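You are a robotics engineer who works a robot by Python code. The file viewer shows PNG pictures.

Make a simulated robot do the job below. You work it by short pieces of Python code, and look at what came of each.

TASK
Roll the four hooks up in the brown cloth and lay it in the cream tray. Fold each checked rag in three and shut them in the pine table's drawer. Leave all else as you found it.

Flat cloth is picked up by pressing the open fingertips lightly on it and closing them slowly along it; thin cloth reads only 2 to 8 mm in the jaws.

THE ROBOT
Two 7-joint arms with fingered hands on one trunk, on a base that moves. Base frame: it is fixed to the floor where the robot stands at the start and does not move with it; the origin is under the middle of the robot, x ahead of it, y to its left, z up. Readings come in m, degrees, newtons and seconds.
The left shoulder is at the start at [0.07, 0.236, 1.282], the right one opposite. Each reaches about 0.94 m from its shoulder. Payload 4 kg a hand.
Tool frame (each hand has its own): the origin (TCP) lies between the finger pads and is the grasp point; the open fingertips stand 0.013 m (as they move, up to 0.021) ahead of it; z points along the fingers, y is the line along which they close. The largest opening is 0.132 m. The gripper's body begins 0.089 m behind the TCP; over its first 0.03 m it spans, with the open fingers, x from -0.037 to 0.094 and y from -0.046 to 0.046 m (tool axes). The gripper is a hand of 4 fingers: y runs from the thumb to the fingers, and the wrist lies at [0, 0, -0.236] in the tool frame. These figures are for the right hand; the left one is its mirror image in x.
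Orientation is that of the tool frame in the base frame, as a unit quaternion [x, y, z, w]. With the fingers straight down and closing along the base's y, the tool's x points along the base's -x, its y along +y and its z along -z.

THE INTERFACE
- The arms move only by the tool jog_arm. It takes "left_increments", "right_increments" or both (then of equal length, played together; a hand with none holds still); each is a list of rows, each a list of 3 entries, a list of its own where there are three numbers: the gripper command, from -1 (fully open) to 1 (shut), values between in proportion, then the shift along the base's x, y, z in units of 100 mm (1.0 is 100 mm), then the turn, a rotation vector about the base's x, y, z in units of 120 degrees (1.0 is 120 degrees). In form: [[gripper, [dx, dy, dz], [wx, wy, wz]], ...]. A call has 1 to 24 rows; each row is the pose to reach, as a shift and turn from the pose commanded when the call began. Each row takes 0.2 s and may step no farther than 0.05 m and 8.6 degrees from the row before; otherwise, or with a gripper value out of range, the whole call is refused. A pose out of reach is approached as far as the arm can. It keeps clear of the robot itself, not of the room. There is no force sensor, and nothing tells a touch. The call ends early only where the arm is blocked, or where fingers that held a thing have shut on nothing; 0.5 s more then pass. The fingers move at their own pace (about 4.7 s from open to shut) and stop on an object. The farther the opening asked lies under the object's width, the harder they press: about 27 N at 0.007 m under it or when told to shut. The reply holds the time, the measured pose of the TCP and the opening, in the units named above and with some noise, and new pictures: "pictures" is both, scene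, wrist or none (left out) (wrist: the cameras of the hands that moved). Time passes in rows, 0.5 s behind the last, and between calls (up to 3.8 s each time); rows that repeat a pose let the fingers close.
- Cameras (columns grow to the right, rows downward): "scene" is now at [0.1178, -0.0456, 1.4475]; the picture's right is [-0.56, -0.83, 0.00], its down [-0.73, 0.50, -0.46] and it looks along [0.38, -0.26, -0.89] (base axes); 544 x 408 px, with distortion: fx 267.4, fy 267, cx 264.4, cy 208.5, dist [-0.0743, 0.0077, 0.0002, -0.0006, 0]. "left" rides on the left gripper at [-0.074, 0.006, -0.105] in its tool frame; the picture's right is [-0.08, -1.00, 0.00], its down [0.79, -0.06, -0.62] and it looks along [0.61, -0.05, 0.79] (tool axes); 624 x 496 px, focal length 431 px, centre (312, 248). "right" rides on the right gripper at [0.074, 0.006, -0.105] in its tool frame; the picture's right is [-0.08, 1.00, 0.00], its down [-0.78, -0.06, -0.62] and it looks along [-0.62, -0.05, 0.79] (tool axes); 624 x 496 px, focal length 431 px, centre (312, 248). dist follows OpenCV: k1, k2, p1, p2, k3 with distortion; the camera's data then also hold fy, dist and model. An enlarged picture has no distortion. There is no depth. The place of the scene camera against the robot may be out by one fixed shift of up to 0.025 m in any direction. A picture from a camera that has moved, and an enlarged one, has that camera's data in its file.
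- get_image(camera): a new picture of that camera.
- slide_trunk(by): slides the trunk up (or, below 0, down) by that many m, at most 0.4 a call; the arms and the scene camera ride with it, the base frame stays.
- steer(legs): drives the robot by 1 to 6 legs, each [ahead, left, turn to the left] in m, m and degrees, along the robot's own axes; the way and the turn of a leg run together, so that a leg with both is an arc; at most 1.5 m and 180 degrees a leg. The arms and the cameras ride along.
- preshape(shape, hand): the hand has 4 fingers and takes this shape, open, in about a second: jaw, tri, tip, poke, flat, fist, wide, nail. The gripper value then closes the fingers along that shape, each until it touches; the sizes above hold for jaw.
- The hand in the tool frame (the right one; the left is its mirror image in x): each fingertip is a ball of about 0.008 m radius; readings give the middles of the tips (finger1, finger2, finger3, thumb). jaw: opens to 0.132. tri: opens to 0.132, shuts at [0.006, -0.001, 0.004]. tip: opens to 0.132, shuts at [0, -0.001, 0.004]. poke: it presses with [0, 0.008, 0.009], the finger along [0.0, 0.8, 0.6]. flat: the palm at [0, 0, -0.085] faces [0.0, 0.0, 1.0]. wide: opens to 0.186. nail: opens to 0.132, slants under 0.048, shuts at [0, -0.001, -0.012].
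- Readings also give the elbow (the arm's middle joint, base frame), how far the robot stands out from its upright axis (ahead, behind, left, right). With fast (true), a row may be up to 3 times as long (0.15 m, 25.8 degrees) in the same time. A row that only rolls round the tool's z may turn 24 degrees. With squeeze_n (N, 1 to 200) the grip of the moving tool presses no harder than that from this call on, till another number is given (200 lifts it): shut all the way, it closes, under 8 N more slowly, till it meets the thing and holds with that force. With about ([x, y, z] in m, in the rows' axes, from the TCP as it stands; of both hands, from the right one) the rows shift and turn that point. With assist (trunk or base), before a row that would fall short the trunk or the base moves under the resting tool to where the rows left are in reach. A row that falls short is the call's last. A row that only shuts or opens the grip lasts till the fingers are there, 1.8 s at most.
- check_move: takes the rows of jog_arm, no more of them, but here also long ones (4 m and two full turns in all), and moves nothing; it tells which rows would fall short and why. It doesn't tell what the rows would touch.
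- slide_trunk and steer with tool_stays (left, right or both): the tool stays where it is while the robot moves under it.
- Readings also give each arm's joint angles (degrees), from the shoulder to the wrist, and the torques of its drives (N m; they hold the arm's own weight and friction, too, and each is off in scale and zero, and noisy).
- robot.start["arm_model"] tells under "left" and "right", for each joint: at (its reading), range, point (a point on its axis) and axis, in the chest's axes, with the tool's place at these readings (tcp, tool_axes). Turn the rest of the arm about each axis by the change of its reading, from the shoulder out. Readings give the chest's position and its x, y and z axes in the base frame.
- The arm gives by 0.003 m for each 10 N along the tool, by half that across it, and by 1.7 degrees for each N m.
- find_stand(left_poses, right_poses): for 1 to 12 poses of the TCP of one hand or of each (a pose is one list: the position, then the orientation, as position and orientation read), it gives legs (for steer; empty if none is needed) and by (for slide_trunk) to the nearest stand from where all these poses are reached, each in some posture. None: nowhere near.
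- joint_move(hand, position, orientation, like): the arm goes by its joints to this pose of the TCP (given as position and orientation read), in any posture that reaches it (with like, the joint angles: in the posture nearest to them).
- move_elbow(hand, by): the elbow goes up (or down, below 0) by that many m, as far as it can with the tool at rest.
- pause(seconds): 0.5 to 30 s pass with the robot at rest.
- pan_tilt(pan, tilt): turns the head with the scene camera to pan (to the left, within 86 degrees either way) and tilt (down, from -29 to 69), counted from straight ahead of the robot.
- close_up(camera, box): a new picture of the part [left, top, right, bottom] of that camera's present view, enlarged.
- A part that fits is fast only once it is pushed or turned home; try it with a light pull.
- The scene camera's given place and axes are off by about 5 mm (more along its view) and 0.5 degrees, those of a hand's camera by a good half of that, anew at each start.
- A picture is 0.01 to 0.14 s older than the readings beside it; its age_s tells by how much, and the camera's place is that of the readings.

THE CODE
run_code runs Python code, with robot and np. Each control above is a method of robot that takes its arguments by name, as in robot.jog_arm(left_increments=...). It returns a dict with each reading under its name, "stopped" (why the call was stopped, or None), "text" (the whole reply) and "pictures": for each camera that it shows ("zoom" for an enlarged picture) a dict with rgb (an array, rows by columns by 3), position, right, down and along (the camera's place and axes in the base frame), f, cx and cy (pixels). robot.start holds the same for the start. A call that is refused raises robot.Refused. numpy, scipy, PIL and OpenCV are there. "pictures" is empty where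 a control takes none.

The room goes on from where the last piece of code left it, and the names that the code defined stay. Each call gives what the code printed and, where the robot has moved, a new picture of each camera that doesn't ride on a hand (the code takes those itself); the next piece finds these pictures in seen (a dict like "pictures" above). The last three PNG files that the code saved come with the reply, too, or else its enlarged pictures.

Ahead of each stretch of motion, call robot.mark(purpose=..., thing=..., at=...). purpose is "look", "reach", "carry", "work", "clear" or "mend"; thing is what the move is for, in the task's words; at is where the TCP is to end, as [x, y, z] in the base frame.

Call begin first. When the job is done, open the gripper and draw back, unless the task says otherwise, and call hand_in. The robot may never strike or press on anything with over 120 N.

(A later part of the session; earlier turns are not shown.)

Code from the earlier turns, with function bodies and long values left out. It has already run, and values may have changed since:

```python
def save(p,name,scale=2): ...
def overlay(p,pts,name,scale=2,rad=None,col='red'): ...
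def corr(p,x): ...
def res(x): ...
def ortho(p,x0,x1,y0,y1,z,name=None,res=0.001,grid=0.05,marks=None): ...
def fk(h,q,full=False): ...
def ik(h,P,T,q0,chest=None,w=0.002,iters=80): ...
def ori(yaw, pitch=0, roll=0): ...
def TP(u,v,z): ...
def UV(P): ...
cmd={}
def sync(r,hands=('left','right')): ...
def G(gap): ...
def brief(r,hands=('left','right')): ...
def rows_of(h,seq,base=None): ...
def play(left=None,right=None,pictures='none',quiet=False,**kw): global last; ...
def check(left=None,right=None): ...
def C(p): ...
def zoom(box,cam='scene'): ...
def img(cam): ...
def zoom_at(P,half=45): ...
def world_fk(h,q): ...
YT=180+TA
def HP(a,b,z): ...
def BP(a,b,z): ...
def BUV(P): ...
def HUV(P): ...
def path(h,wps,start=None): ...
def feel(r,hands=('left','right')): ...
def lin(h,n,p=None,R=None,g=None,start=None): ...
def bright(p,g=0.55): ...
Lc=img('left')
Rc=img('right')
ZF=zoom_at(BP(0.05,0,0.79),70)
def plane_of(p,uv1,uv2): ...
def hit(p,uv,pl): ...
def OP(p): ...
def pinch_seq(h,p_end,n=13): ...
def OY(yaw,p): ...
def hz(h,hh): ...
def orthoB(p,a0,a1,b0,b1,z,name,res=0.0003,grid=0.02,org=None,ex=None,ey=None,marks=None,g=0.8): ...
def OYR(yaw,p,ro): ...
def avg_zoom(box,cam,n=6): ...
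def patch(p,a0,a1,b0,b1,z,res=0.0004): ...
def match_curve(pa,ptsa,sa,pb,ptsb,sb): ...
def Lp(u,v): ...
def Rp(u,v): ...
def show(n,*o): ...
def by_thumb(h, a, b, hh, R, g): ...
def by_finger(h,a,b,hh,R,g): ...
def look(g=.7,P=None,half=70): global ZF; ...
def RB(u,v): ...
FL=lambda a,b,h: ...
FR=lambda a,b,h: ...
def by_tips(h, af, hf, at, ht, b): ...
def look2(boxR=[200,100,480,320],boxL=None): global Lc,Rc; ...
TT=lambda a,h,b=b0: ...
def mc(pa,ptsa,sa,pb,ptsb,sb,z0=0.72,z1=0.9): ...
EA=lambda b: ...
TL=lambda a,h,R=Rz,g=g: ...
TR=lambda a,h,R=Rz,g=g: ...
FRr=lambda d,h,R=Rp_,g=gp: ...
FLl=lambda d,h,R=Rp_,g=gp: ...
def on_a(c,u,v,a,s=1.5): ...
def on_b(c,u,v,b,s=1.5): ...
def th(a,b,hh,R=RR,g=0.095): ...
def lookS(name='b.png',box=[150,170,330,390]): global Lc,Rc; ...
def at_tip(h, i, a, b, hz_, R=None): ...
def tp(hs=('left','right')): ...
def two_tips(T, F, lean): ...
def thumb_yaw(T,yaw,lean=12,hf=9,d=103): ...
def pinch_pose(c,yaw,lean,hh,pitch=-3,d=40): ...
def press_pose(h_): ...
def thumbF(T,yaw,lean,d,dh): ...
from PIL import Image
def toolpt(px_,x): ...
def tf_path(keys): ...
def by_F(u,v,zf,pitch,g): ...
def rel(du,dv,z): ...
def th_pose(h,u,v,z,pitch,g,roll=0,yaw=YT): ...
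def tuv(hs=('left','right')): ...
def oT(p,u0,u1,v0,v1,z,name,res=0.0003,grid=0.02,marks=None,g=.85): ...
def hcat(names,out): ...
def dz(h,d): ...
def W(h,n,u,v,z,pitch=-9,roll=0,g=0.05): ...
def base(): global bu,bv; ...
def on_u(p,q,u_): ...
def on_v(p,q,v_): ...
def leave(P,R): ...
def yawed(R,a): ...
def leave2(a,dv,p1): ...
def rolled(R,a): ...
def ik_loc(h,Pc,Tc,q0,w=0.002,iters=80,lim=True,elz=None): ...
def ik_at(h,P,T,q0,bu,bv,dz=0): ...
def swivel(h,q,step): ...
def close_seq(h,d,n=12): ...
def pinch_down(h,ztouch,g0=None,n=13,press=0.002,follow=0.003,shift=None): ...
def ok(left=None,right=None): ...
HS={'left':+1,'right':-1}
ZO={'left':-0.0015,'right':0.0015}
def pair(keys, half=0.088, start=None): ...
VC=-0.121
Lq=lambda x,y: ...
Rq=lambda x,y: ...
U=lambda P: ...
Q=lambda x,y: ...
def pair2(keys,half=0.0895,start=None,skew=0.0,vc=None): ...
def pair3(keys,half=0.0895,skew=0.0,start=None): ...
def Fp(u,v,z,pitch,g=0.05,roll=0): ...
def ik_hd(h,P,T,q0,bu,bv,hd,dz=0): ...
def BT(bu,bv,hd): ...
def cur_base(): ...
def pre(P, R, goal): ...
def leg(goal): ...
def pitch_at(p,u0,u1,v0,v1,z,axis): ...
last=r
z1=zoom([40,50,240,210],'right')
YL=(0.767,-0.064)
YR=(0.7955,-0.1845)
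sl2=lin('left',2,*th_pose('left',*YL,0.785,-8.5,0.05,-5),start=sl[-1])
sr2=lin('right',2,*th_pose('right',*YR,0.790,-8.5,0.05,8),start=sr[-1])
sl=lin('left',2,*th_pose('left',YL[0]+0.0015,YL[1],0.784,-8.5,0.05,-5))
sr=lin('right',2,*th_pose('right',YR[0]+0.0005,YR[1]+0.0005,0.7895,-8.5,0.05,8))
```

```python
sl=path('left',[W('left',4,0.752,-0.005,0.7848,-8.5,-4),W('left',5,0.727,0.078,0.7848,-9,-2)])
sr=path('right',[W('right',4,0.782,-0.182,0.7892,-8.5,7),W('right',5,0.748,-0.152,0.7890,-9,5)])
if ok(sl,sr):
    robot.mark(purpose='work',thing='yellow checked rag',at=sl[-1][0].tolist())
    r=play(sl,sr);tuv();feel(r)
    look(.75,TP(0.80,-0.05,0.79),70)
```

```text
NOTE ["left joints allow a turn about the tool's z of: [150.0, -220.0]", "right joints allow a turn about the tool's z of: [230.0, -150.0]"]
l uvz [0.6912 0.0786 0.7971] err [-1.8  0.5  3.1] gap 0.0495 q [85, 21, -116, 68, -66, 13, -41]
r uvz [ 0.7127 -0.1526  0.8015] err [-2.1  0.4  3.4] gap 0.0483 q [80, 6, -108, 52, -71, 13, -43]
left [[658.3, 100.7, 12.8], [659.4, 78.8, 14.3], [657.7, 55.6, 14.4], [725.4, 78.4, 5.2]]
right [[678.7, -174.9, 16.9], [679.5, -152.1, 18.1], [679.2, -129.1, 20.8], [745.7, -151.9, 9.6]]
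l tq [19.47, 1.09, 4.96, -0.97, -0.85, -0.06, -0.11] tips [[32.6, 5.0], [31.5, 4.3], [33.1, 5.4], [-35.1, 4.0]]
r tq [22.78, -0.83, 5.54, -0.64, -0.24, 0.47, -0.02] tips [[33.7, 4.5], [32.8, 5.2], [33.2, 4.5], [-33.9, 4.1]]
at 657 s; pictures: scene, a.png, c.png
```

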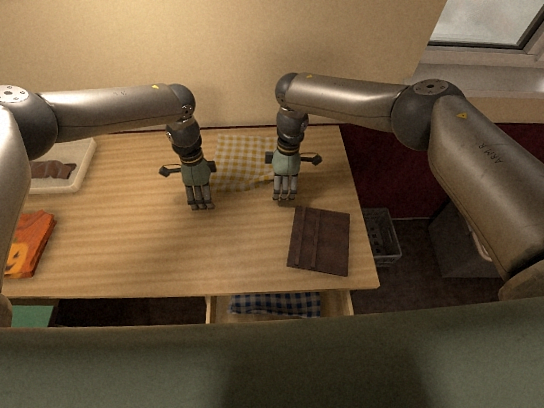

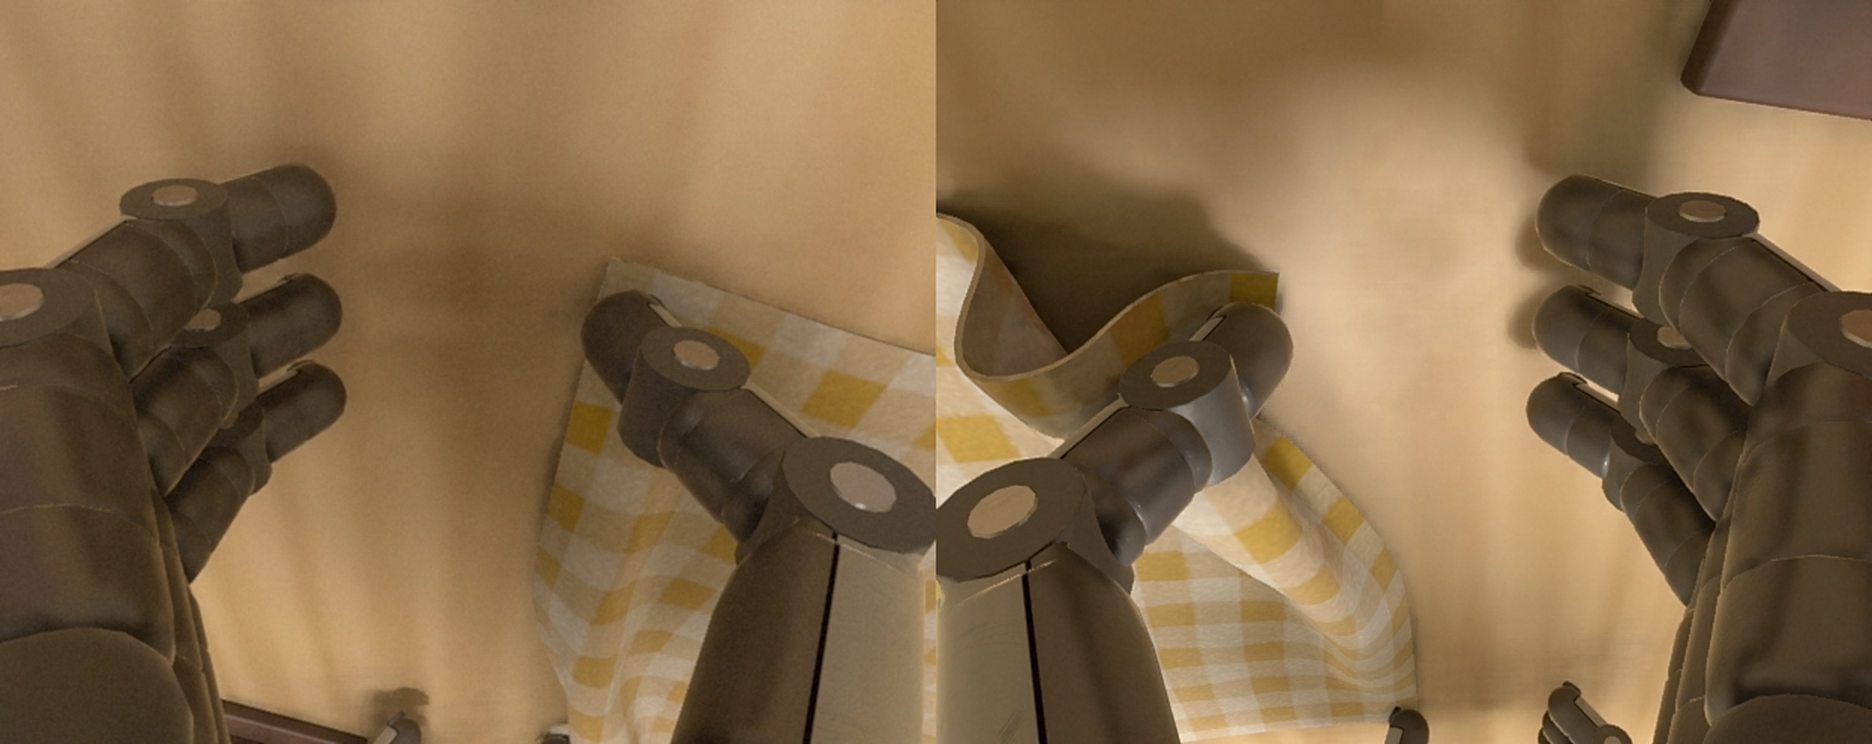

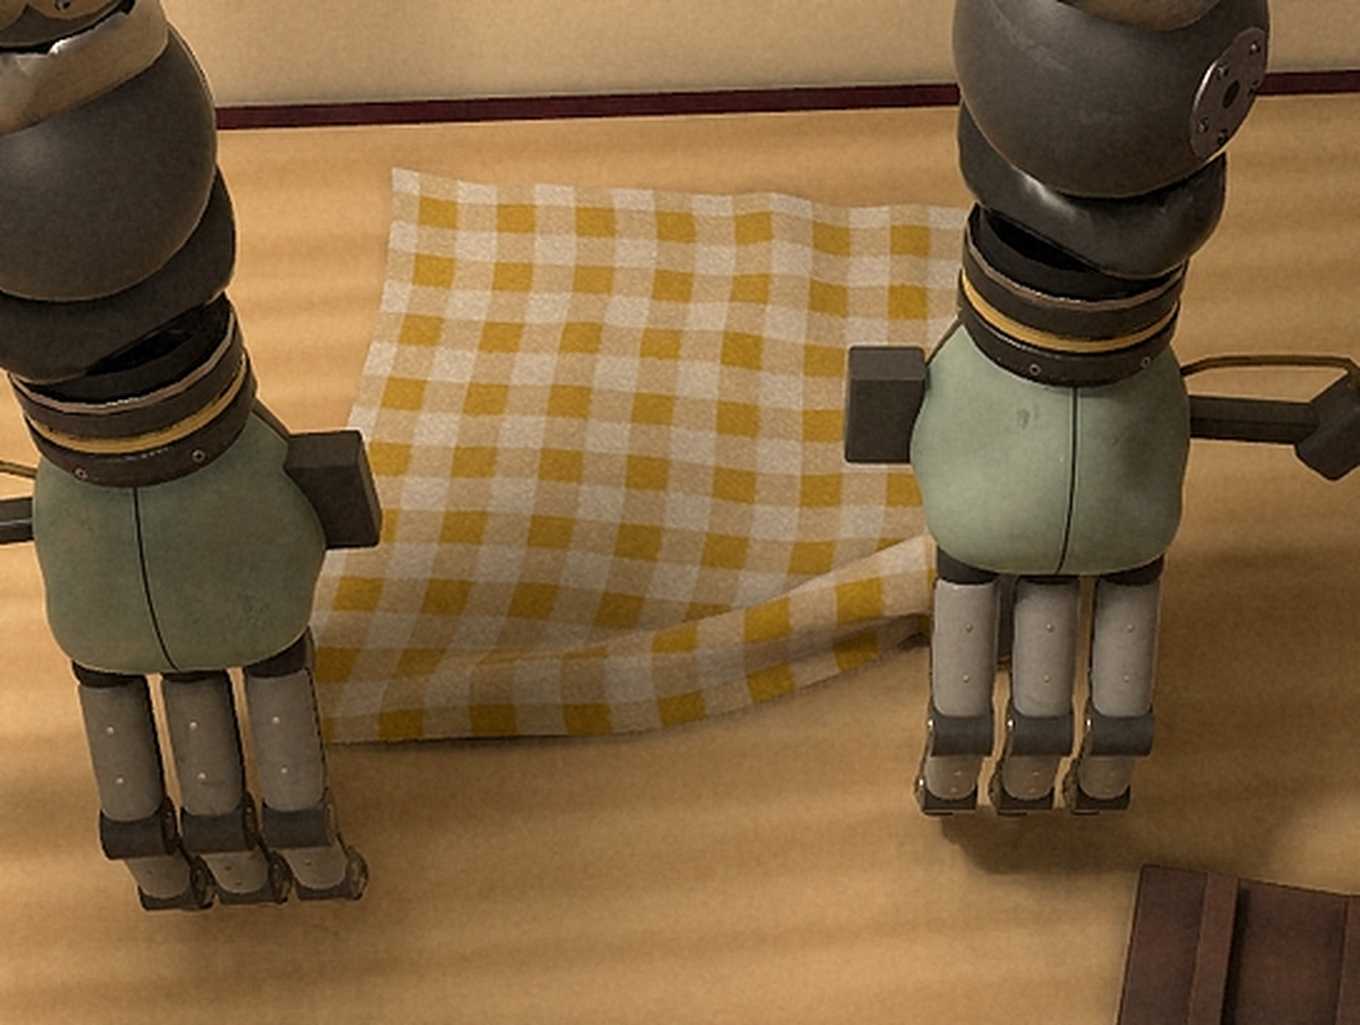

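```python
sl=path('left',[W('left',3,0.70,0.112,0.785,-9,-1),W('left',4,0.645,0.143,0.785,-9,0),W('left',9,0.487,0.148,0.7848,-9,0)])
sr=path('right',[W('right',3,0.708,-0.125,0.7894,-9,3),W('right',4,0.645,-0.097,0.789,-9,2),W('right',9,0.487,-0.092,0.7885,-9,1)])
print(np.round([np.linalg.norm(a[0]-b[0]) for a,b in zip(sl,sr)],3))
if ok(sl,sr):
    robot.mark(purpose='work',thing='yellow checked rag',at=sl[-1][0].tolist())
    r=play(sl,sr);tuv();feel(r)
    look(.75,TP(0.60,0.03,0.79),80)
```

```text
[0.234 0.236 0.238 0.239 0.24  0.24  0.24  0.24  0.241 0.241 0.24  0.24
 0.24  0.24  0.24  0.24 ]
NOTE ["left joints allow a turn about the tool's z of: [150.0, -190.0]", "right joints allow a turn about the tool's z of: [170.0, -190.0]"]
l uvz [0.4517 0.149  0.7977] err [-1.2  1.1  3.7] gap 0.0498 q [85, 50, -121, 122, -64, -13, -22]
r uvz [ 0.4524 -0.0918  0.8023] err [-1.4  0.5  4.7] gap 0.0493 q [78, 11, -109, 108, -71, -10, 6]
left [[418.9, 171.3, 14.2], [419.9, 149.3, 14.9], [418.1, 126.1, 14.2], [485.2, 148.5, 7.1]]
right [[420.5, -115.1, 18.6], [419.2, -91.5, 18.6], [418.8, -68.4, 19.8], [486.2, -91.2, 9.8]]
l tq [10.36, 1.05, 3.57, 2.77, -0.62, 0.51, -0.13] tips [[32.6, 5.0], [31.5, 4.3], [33.1, 5.4], [-34.2, 2.8]]
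r tq [14.4, -1.5, 5.14, 0.97, 0.03, 0.95, -0.03] tips [[31.7, 4.5], [32.8, 5.2], [33.2, 4.5], [-34.8, 4.9]]
at 660 s; pictures: scene, a.png, c.png
```

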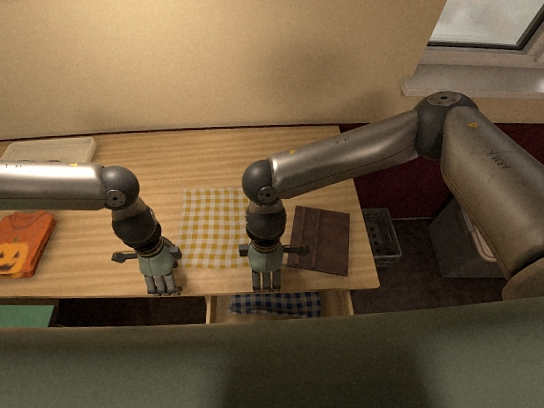

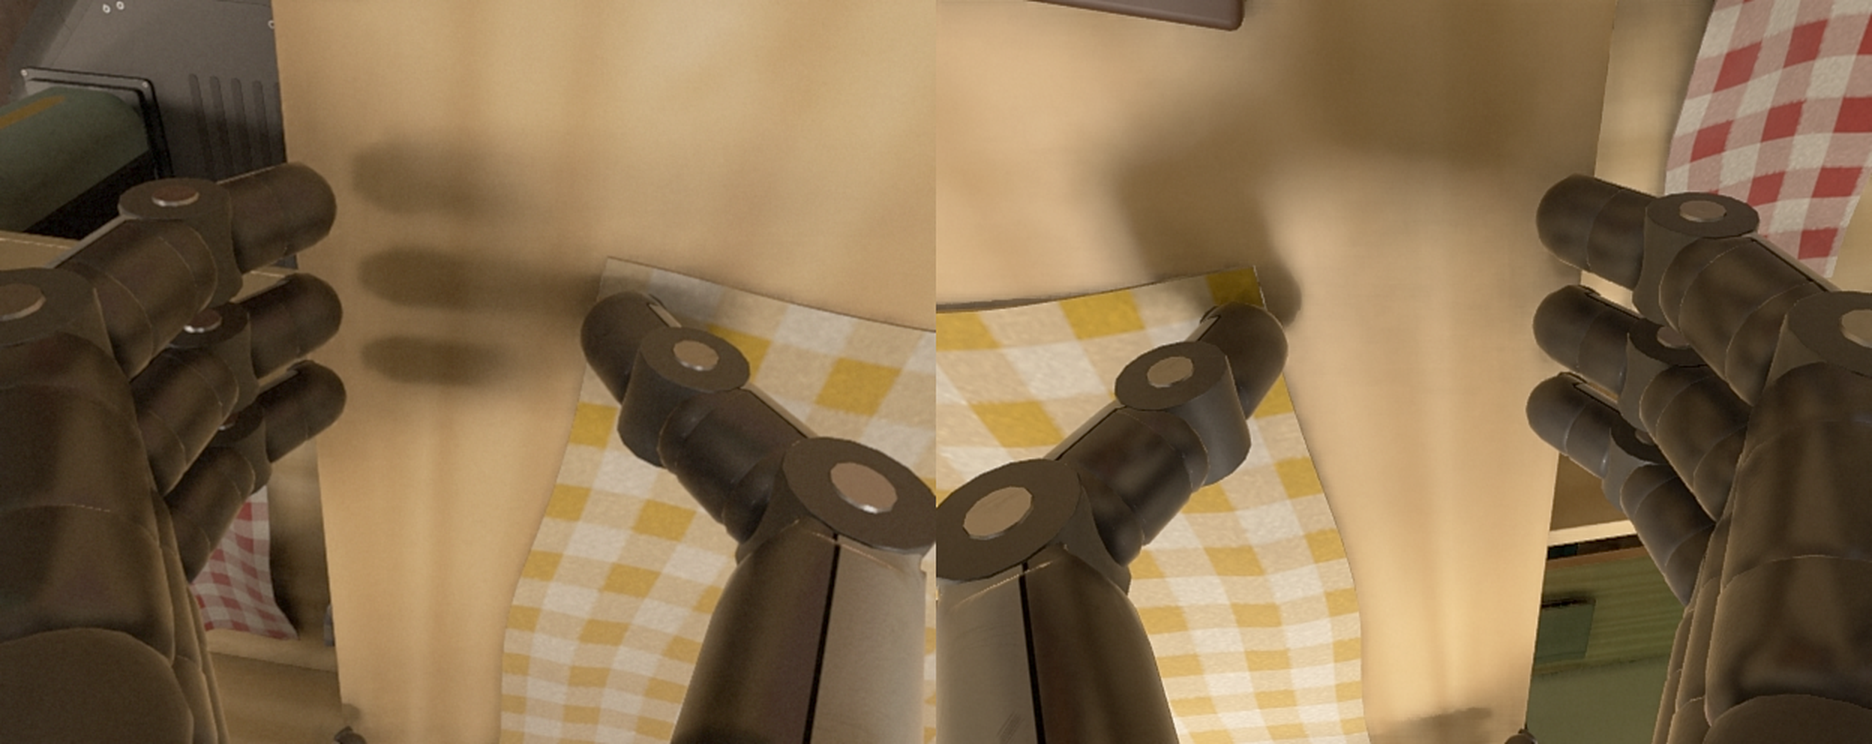

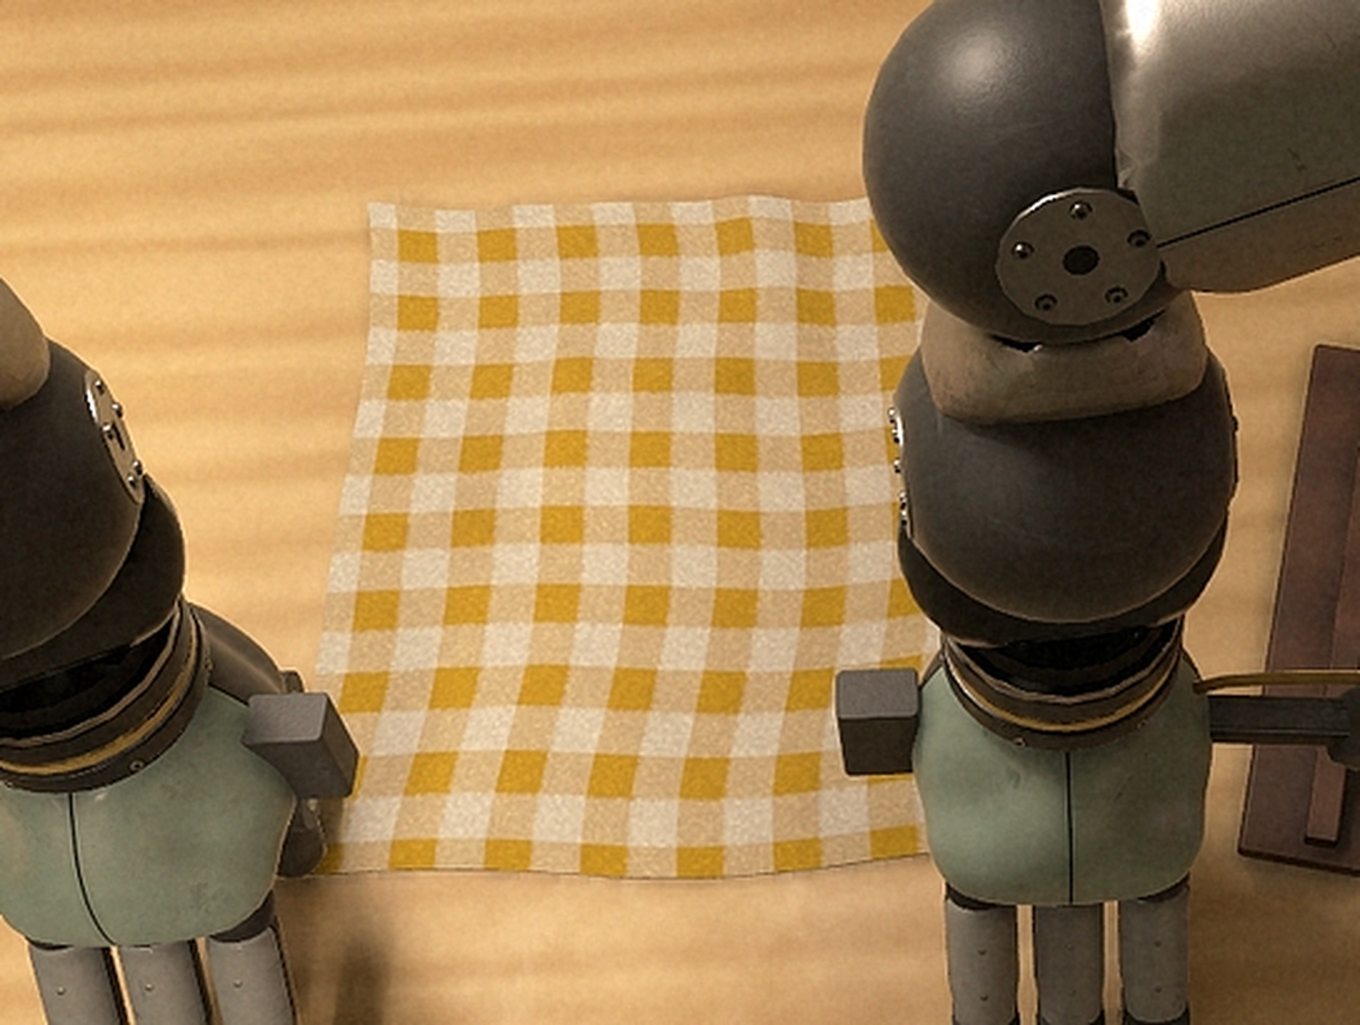

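```python
oT(ZF,0.44,0.76,-0.14,0.18,0.785,'b.png',res=0.0004)
```

```text
at 660 s; pictures: b.png
```

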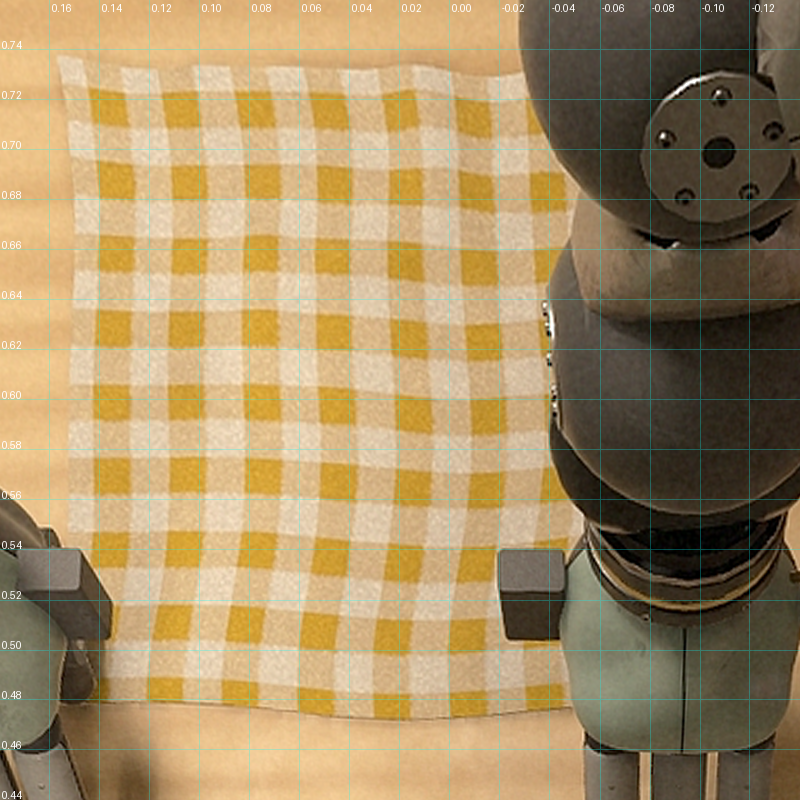

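```python
PL=(0.648,0.110);PR=(0.645,-0.064)
S={}
for h,Pp,z in(('left',PL,0.801),('right',PR,0.805)):
    u0,v0,z0=UV(cmd[h][0])
    S[h]=path(h,[(2,TP(u0+0.003,v0,z0+0.02),ori(YT,-7),0.05),(5,TP(0.575,(v0+2*Pp[1])/3,z+0.028),ori(YT,-3),0.05),(5,TP(*Pp,z),ori(YT,-1.3),0.05)])
tail={h:lin(h,2,TP(*Pp,0.786),ori(YT,-4.5),start=S[h][-1]) for h,Pp in(('left',PL),('right',PR))}
if ok(S['left']+tail['left'],S['right']+tail['right']):
    robot.mark(purpose='reach',thing='yellow checked rag',at=TP(*PL,0.79).tolist())
    r=play(S['left'],S['right']);feel(r);tuv()
    look(.8)
    oT(Lc,0.58,0.74,0.04,0.18,0.778,'b1.png',res=0.00025,grid=0.01,marks=[TP(*PL,0.778)]);oT(Rc,0.58,0.74,-0.13,0.01,0.784,'b2.png',res=0.00025,grid=0.01,marks=[TP(*PR,0.784)]);hcat(['b1.png','b2.png'],'b.png');Image.open('a.png').save('c.png')
```

```text
NOTE ["left joints allow a turn about the tool's z of: [150.0, -210.0]", "right joints allow a turn about the tool's z of: [200.0, -180.0]"]
l uvz [0.6471 0.1103 0.8016] err [-0.8  0.4  0.6] gap 0.0498 q [87, 33, -116, 91, -62, -2, -32]
r uvz [ 0.6439 -0.0637  0.8054] err [-1.1  0.4  0.4] gap 0.0498 q [85, 0, -114, 72, -66, 3, -16]
l tq [19.09, 0.93, 7.87, 0.46, -0.26, -0.05, -0.16] tips [[32.6, 5.0], [31.5, 4.3], [33.1, 5.4], [-34.5, 3.7]]
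r tq [23.75, -0.73, 7.85, -0.59, -0.05, -0.02, 0.01] tips [[33.5, 4.9], [32.8, 5.2], [33.2, 4.5], [-34.8, 4.9]]
left [[614.4, 132.3, 14.1], [615.6, 110.3, 14.8], [614.0, 87.1, 13.8], [681.6, 110.0, 14.3]]
right [[610.3, -86.9, 18.3], [611.0, -63.2, 17.9], [610.6, -40.1, 18.5], [678.6, -63.5, 16.8]]
at 664 s; pictures: scene, b2.png, b.png, c.png
```

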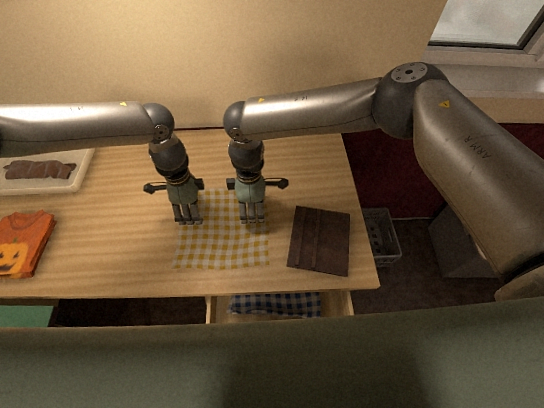

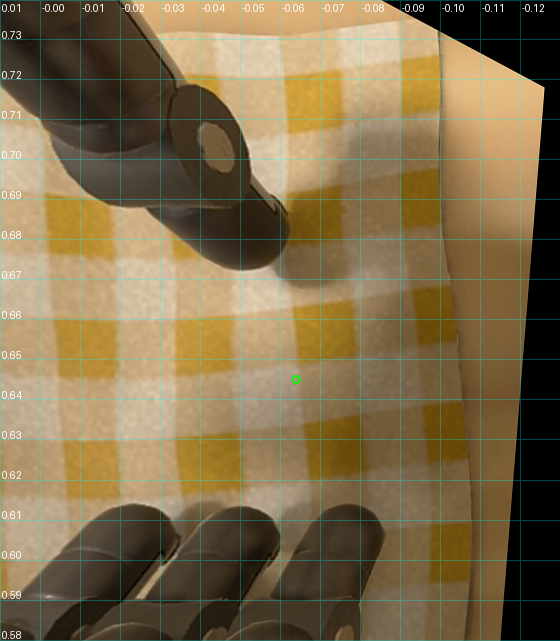

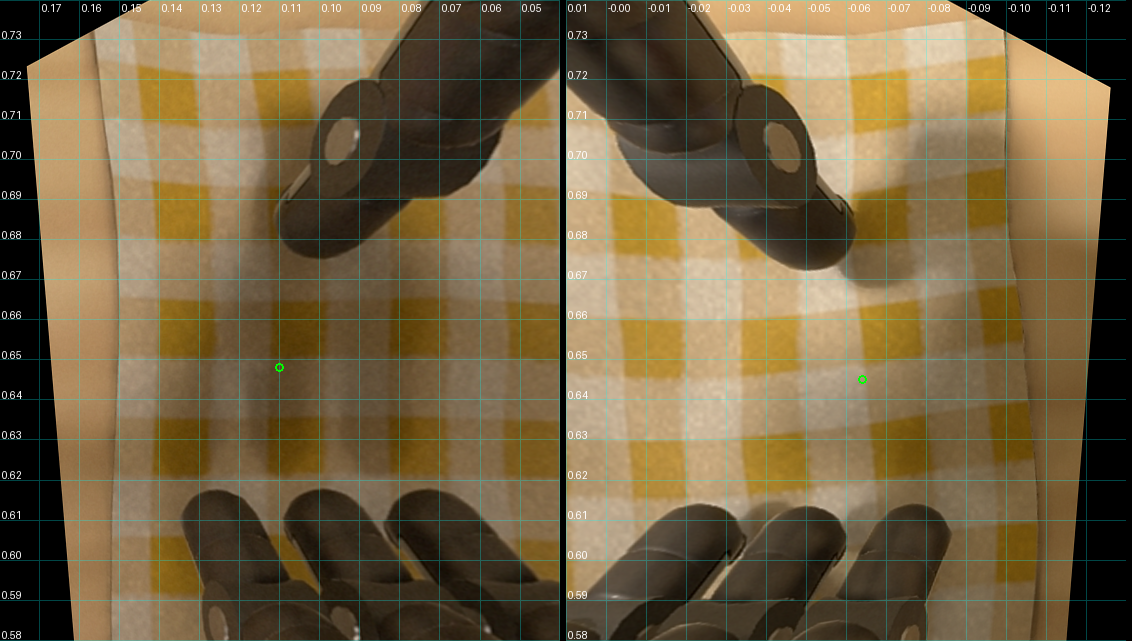

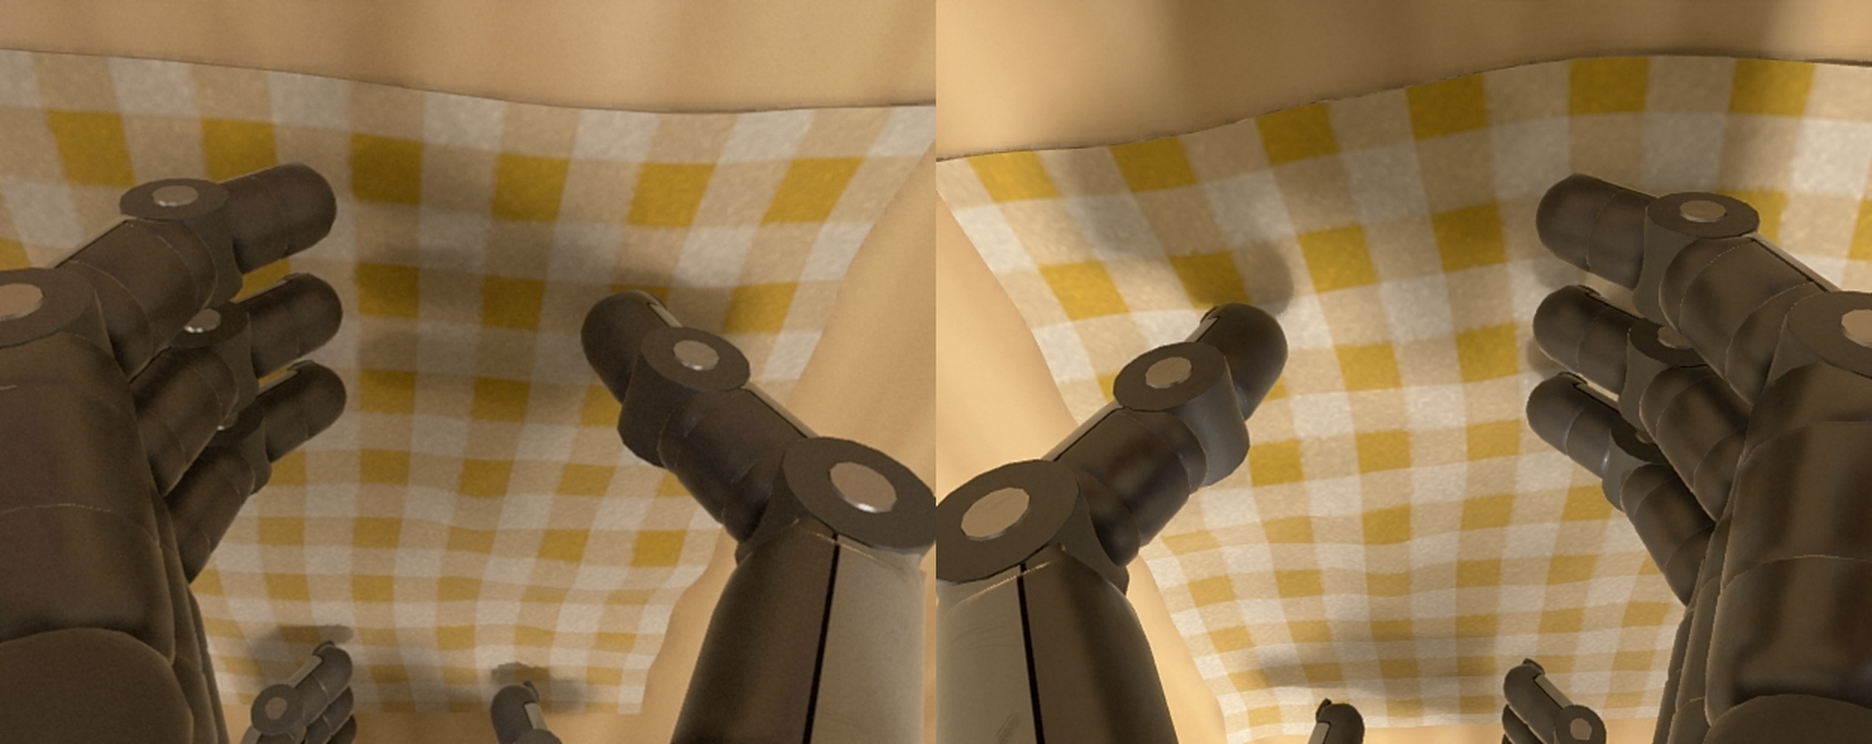

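```python
PL=(0.6485,0.110);PR=(0.647,-0.064)
r=play(lin('left',2,TP(*PL,0.7902)),lin('right',2,TP(*PR,0.7947)));feel(r);tuv()
eL=r['left_position'][2]-0.7902;eR=r['right_position'][2]-0.7947
if 0.0012<eL<0.0045 and 0.0012<eR<0.0045:
    sl=pinch_down('left',0.7902+eL-0.0002)[1:];sr=pinch_down('right',0.7947+eR)[1:]
    if ok(sl,sr):
        robot.mark(purpose='work',thing='yellow checked rag',at=TP(*PL,0.787).tolist())
        r=play(sl,sr,squeeze_n=10);feel(r);tuv()
look(.8)
```

```text
NOTE ["left joints allow a turn about the tool's z of: [150.0, -210.0]", "right joints allow a turn about the tool's z of: [200.0, -170.0]"]
l uvz [0.6472 0.11   0.7923] err [-1.3  0.1  2.1] gap 0.0498 q [86, 32, -116, 90, -62, -3, -33]
r uvz [ 0.6454 -0.0635  0.7968] err [-1.6  0.6  2.1] gap 0.0498 q [84, 0, -114, 71, -66, 3, -17]
l tq [18.08, 0.49, 7.23, 0.61, -0.07, -0.17, -0.16] tips [[32.6, 5.0], [32.7, 5.1], [33.1, 5.4], [-34.5, 3.7]]
r tq [22.78, -1.28, 7.16, -1.03, 0.02, -0.04, -0.03] tips [[33.5, 4.9], [32.8, 5.2], [33.2, 4.5], [-34.8, 4.9]]
left [[614.5, 132.1, 4.8], [614.4, 109.6, 4.8], [614.0, 86.9, 4.5], [681.6, 109.7, 5.0]]
right [[611.8, -86.8, 9.7], [612.5, -63.1, 9.3], [612.1, -40.0, 9.9], [680.1, -63.3, 8.2]]
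NOTE ["left joints allow a turn about the tool's z of: [150.0, -210.0]", "right joints allow a turn about the tool's z of: [200.0, -170.0]"]
l uvz [0.6474 0.11   0.7907] err [-1.1  0.1  3.6] gap 0.0075 q [86, 31, -116, 86, -63, 2, -35]
r uvz [ 0.6453 -0.0643  0.7946] err [-1.8 -0.2  2.8] gap 0.0077 q [83, -2, -114, 66, -67, 7, -20]
l tq [17.71, 0.23, 6.52, 0.19, 0.07, -0.22, -0.08] tips [[7.0, 3.2], [9.5, 3.5], [6.7, 3.5], [-7.5, 1.3]]
r tq [21.94, -0.81, 6.26, -0.71, -0.09, 0.02, 0.02] tips [[7.0, 3.1], [11.1, 3.6], [7.4, 3.0], [-7.0, 1.6]]
left [[640.1, 132.7, 5.0], [637.6, 109.3, 4.9], [640.4, 87.4, 4.7], [654.7, 109.8, 5.9]]
right [[638.1, -86.6, 9.0], [633.9, -64.4, 8.9], [637.6, -41.5, 9.2], [652.1, -64.8, 9.4]]
at 668 s; pictures: scene, a.png
```

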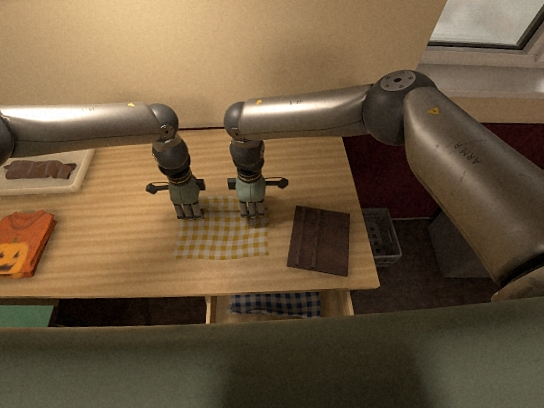

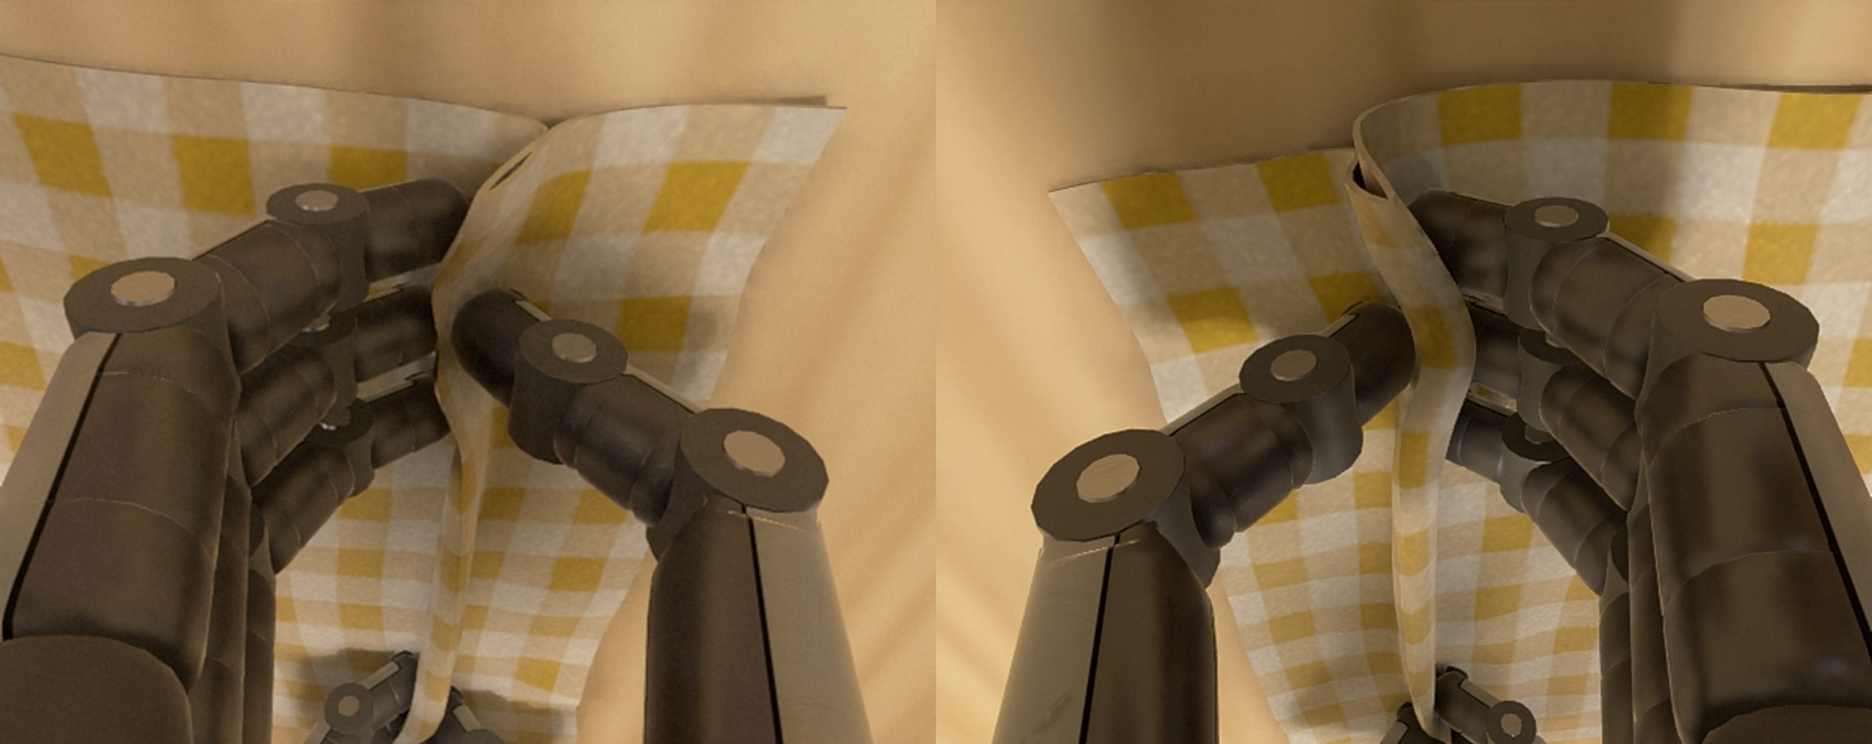

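```python
S={}
for h,Pp in(('left',PL),('right',PR)):
    S[h]=path(h,[(3,TP(Pp[0]-0.004,Pp[1]+HS[h]*0.0003,0.825+ZO[h]),ori(YT,-2),0),(4,TP(0.62,Pp[1]+HS[h]*0.0008,0.905+ZO[h]),ori(YT,2,HS[h]*1),0),(3,TP(0.597,Pp[1]-0.015+HS[h]*0.001,0.968+ZO[h]),ori(YT,5,HS[h]*2),0),(7,TP(0.562,VC-0.003+HS[h]*0.088,0.988+ZO[h]),ori(YT,6,HS[h]*2),0)])
print(np.round([np.linalg.norm(a[0]-b[0]) for a,b in zip(S['left'],S['right'])],4))
if ok(S['left'],S['right']):
    robot.mark(purpose='carry',thing='yellow checked rag',at=S['left'][-1][0].tolist())
    r=play(S['left'],S['right'],squeeze_n=10)
    look(.8,TP(0.56,VC,0.88),110)
```

```text
[0.1742 0.1744 0.1746 0.1749 0.1753 0.1755 0.1756 0.1757 0.1758 0.176
 0.1761 0.1762 0.1762 0.1761 0.1761 0.176  0.176 ]
NOTE ["left joints allow a turn about the tool's z of: [190.0, -160.0]", "right joints allow a turn about the tool's z of: [170.0, -180.0]"]
l uvz [ 0.5608 -0.0363  0.988 ] err [-1.2 -0.2  1.5] gap 0.002 q [112, 18, -110, 120, -71, 6, 10]
r uvz [ 0.561  -0.2121  0.9908] err [-1.   0.   1.3] gap 0.0037 q [114, 28, -113, 126, -72, 5, 5]
at 674 s; pictures: scene, a.png, c.png
```

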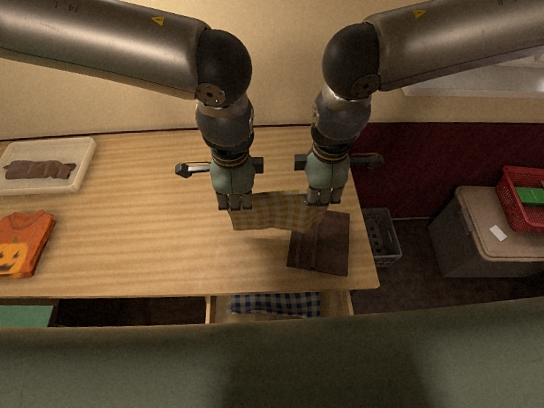

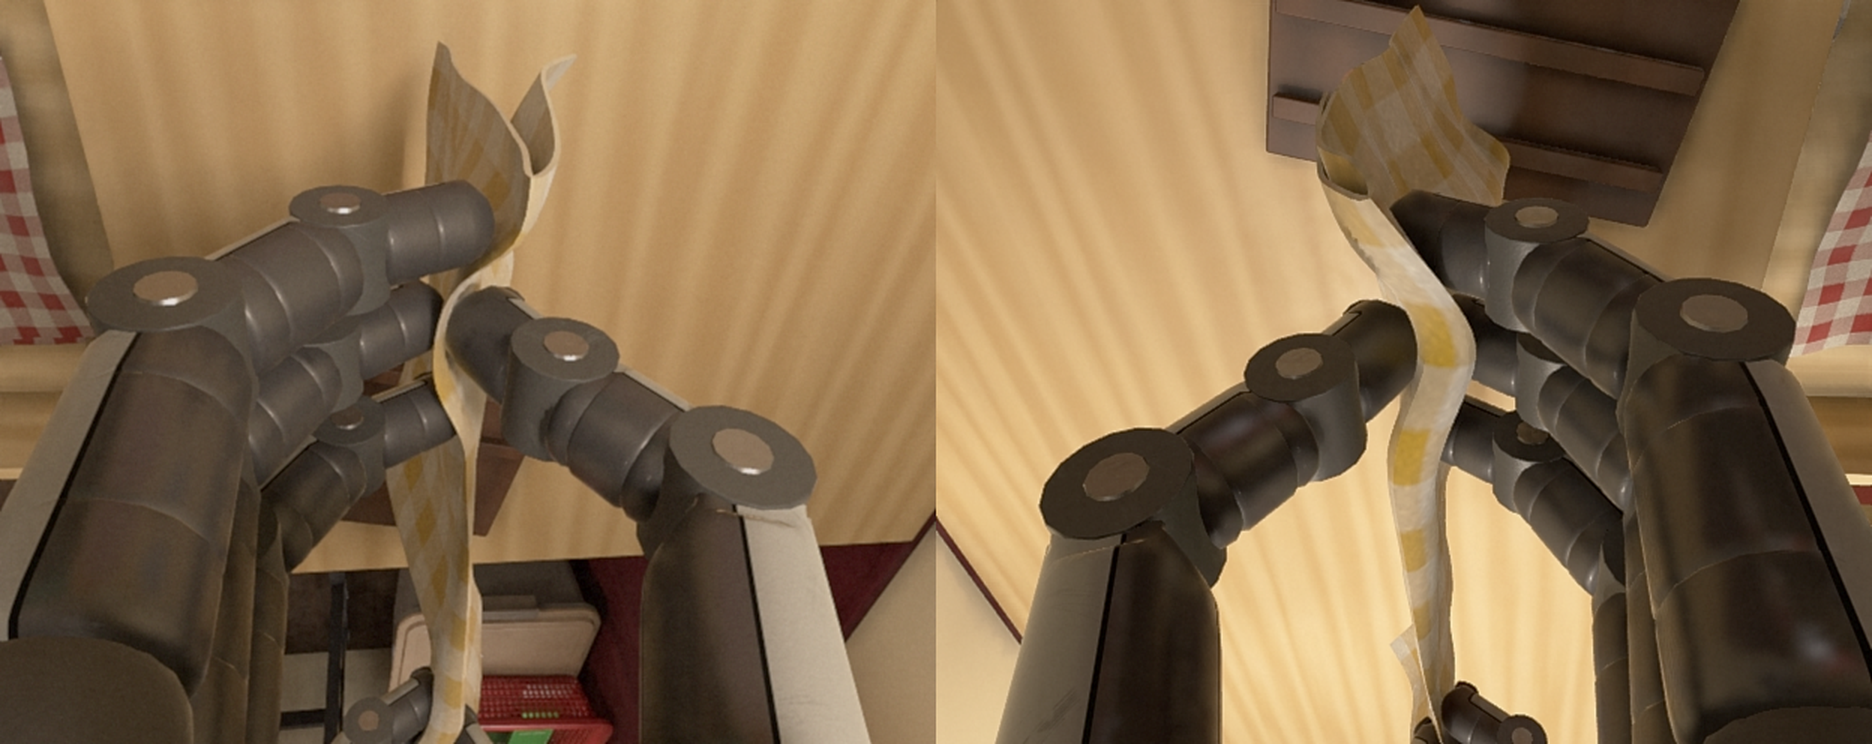

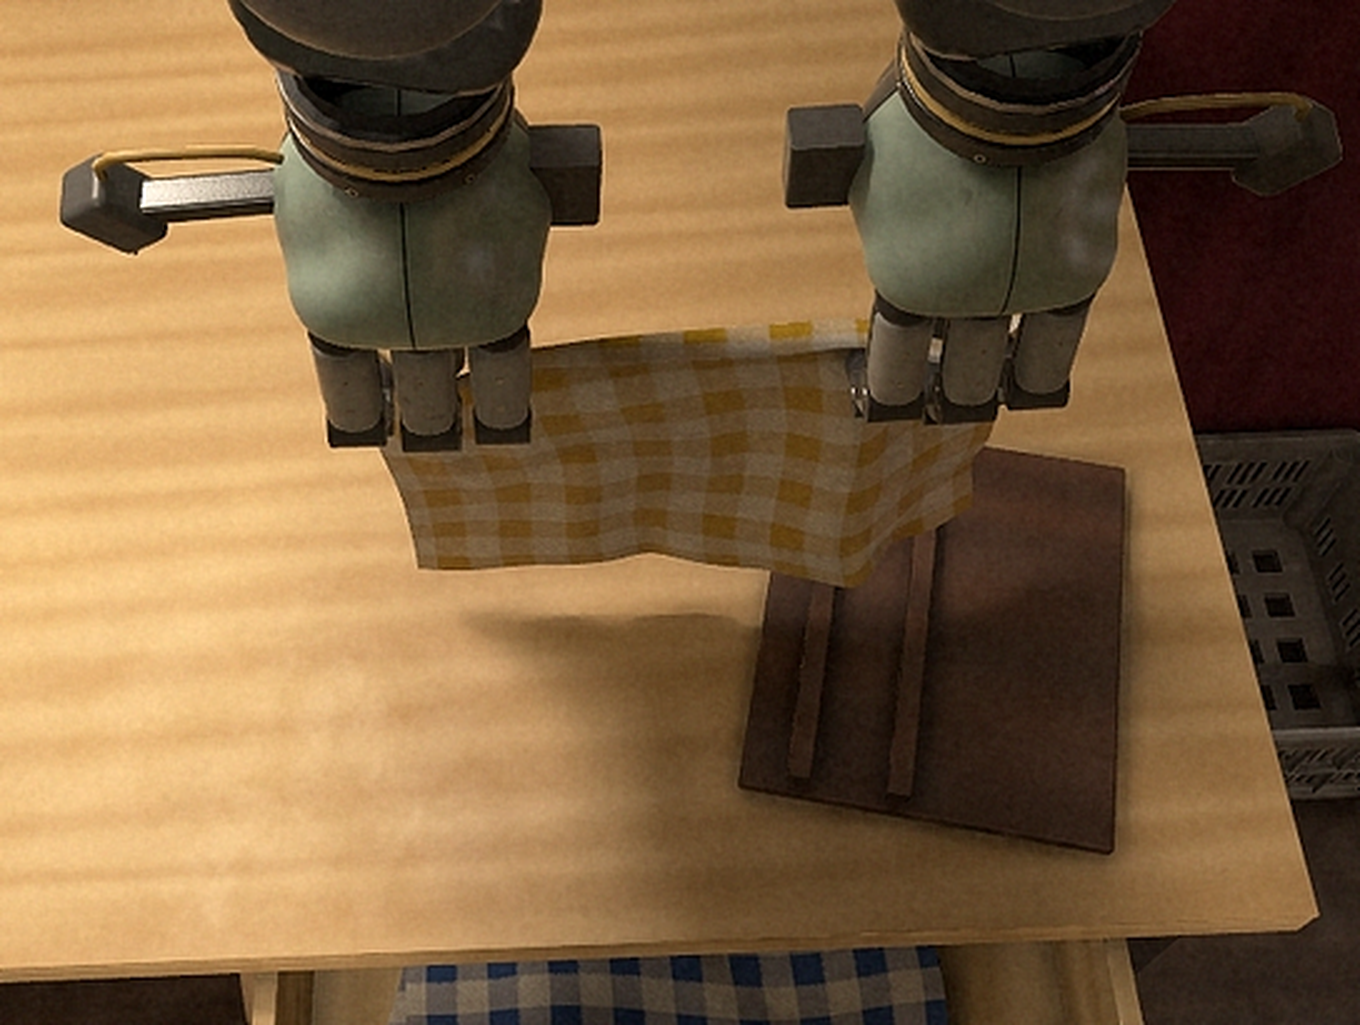

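```python
z1=zoom([230,90,430,330],'left');save(bright(z1,.7),'a.png',2)
z2=zoom([210,330,370,496],'right');save(bright(z2,.7),'b.png',2)
z3=zoom([230,380,370,496],'left');save(bright(z3,.7),'c.png',2)
feel(last)
```

```text
l tq [16.84, 2.43, 7.0, -1.58, -0.86, -0.16, -0.17] tips [[3.5, 2.2], [10.4, 6.1], [5.2, 4.2], [-6.3, 1.5]]
r tq [19.42, 0.03, 7.39, -1.86, -0.49, -0.01, 0.0] tips [[3.9, 4.6], [11.0, 4.6], [5.9, 4.2], [-7.0, 1.6]]
at 674 s; pictures: a.png, b.png, c.png
```

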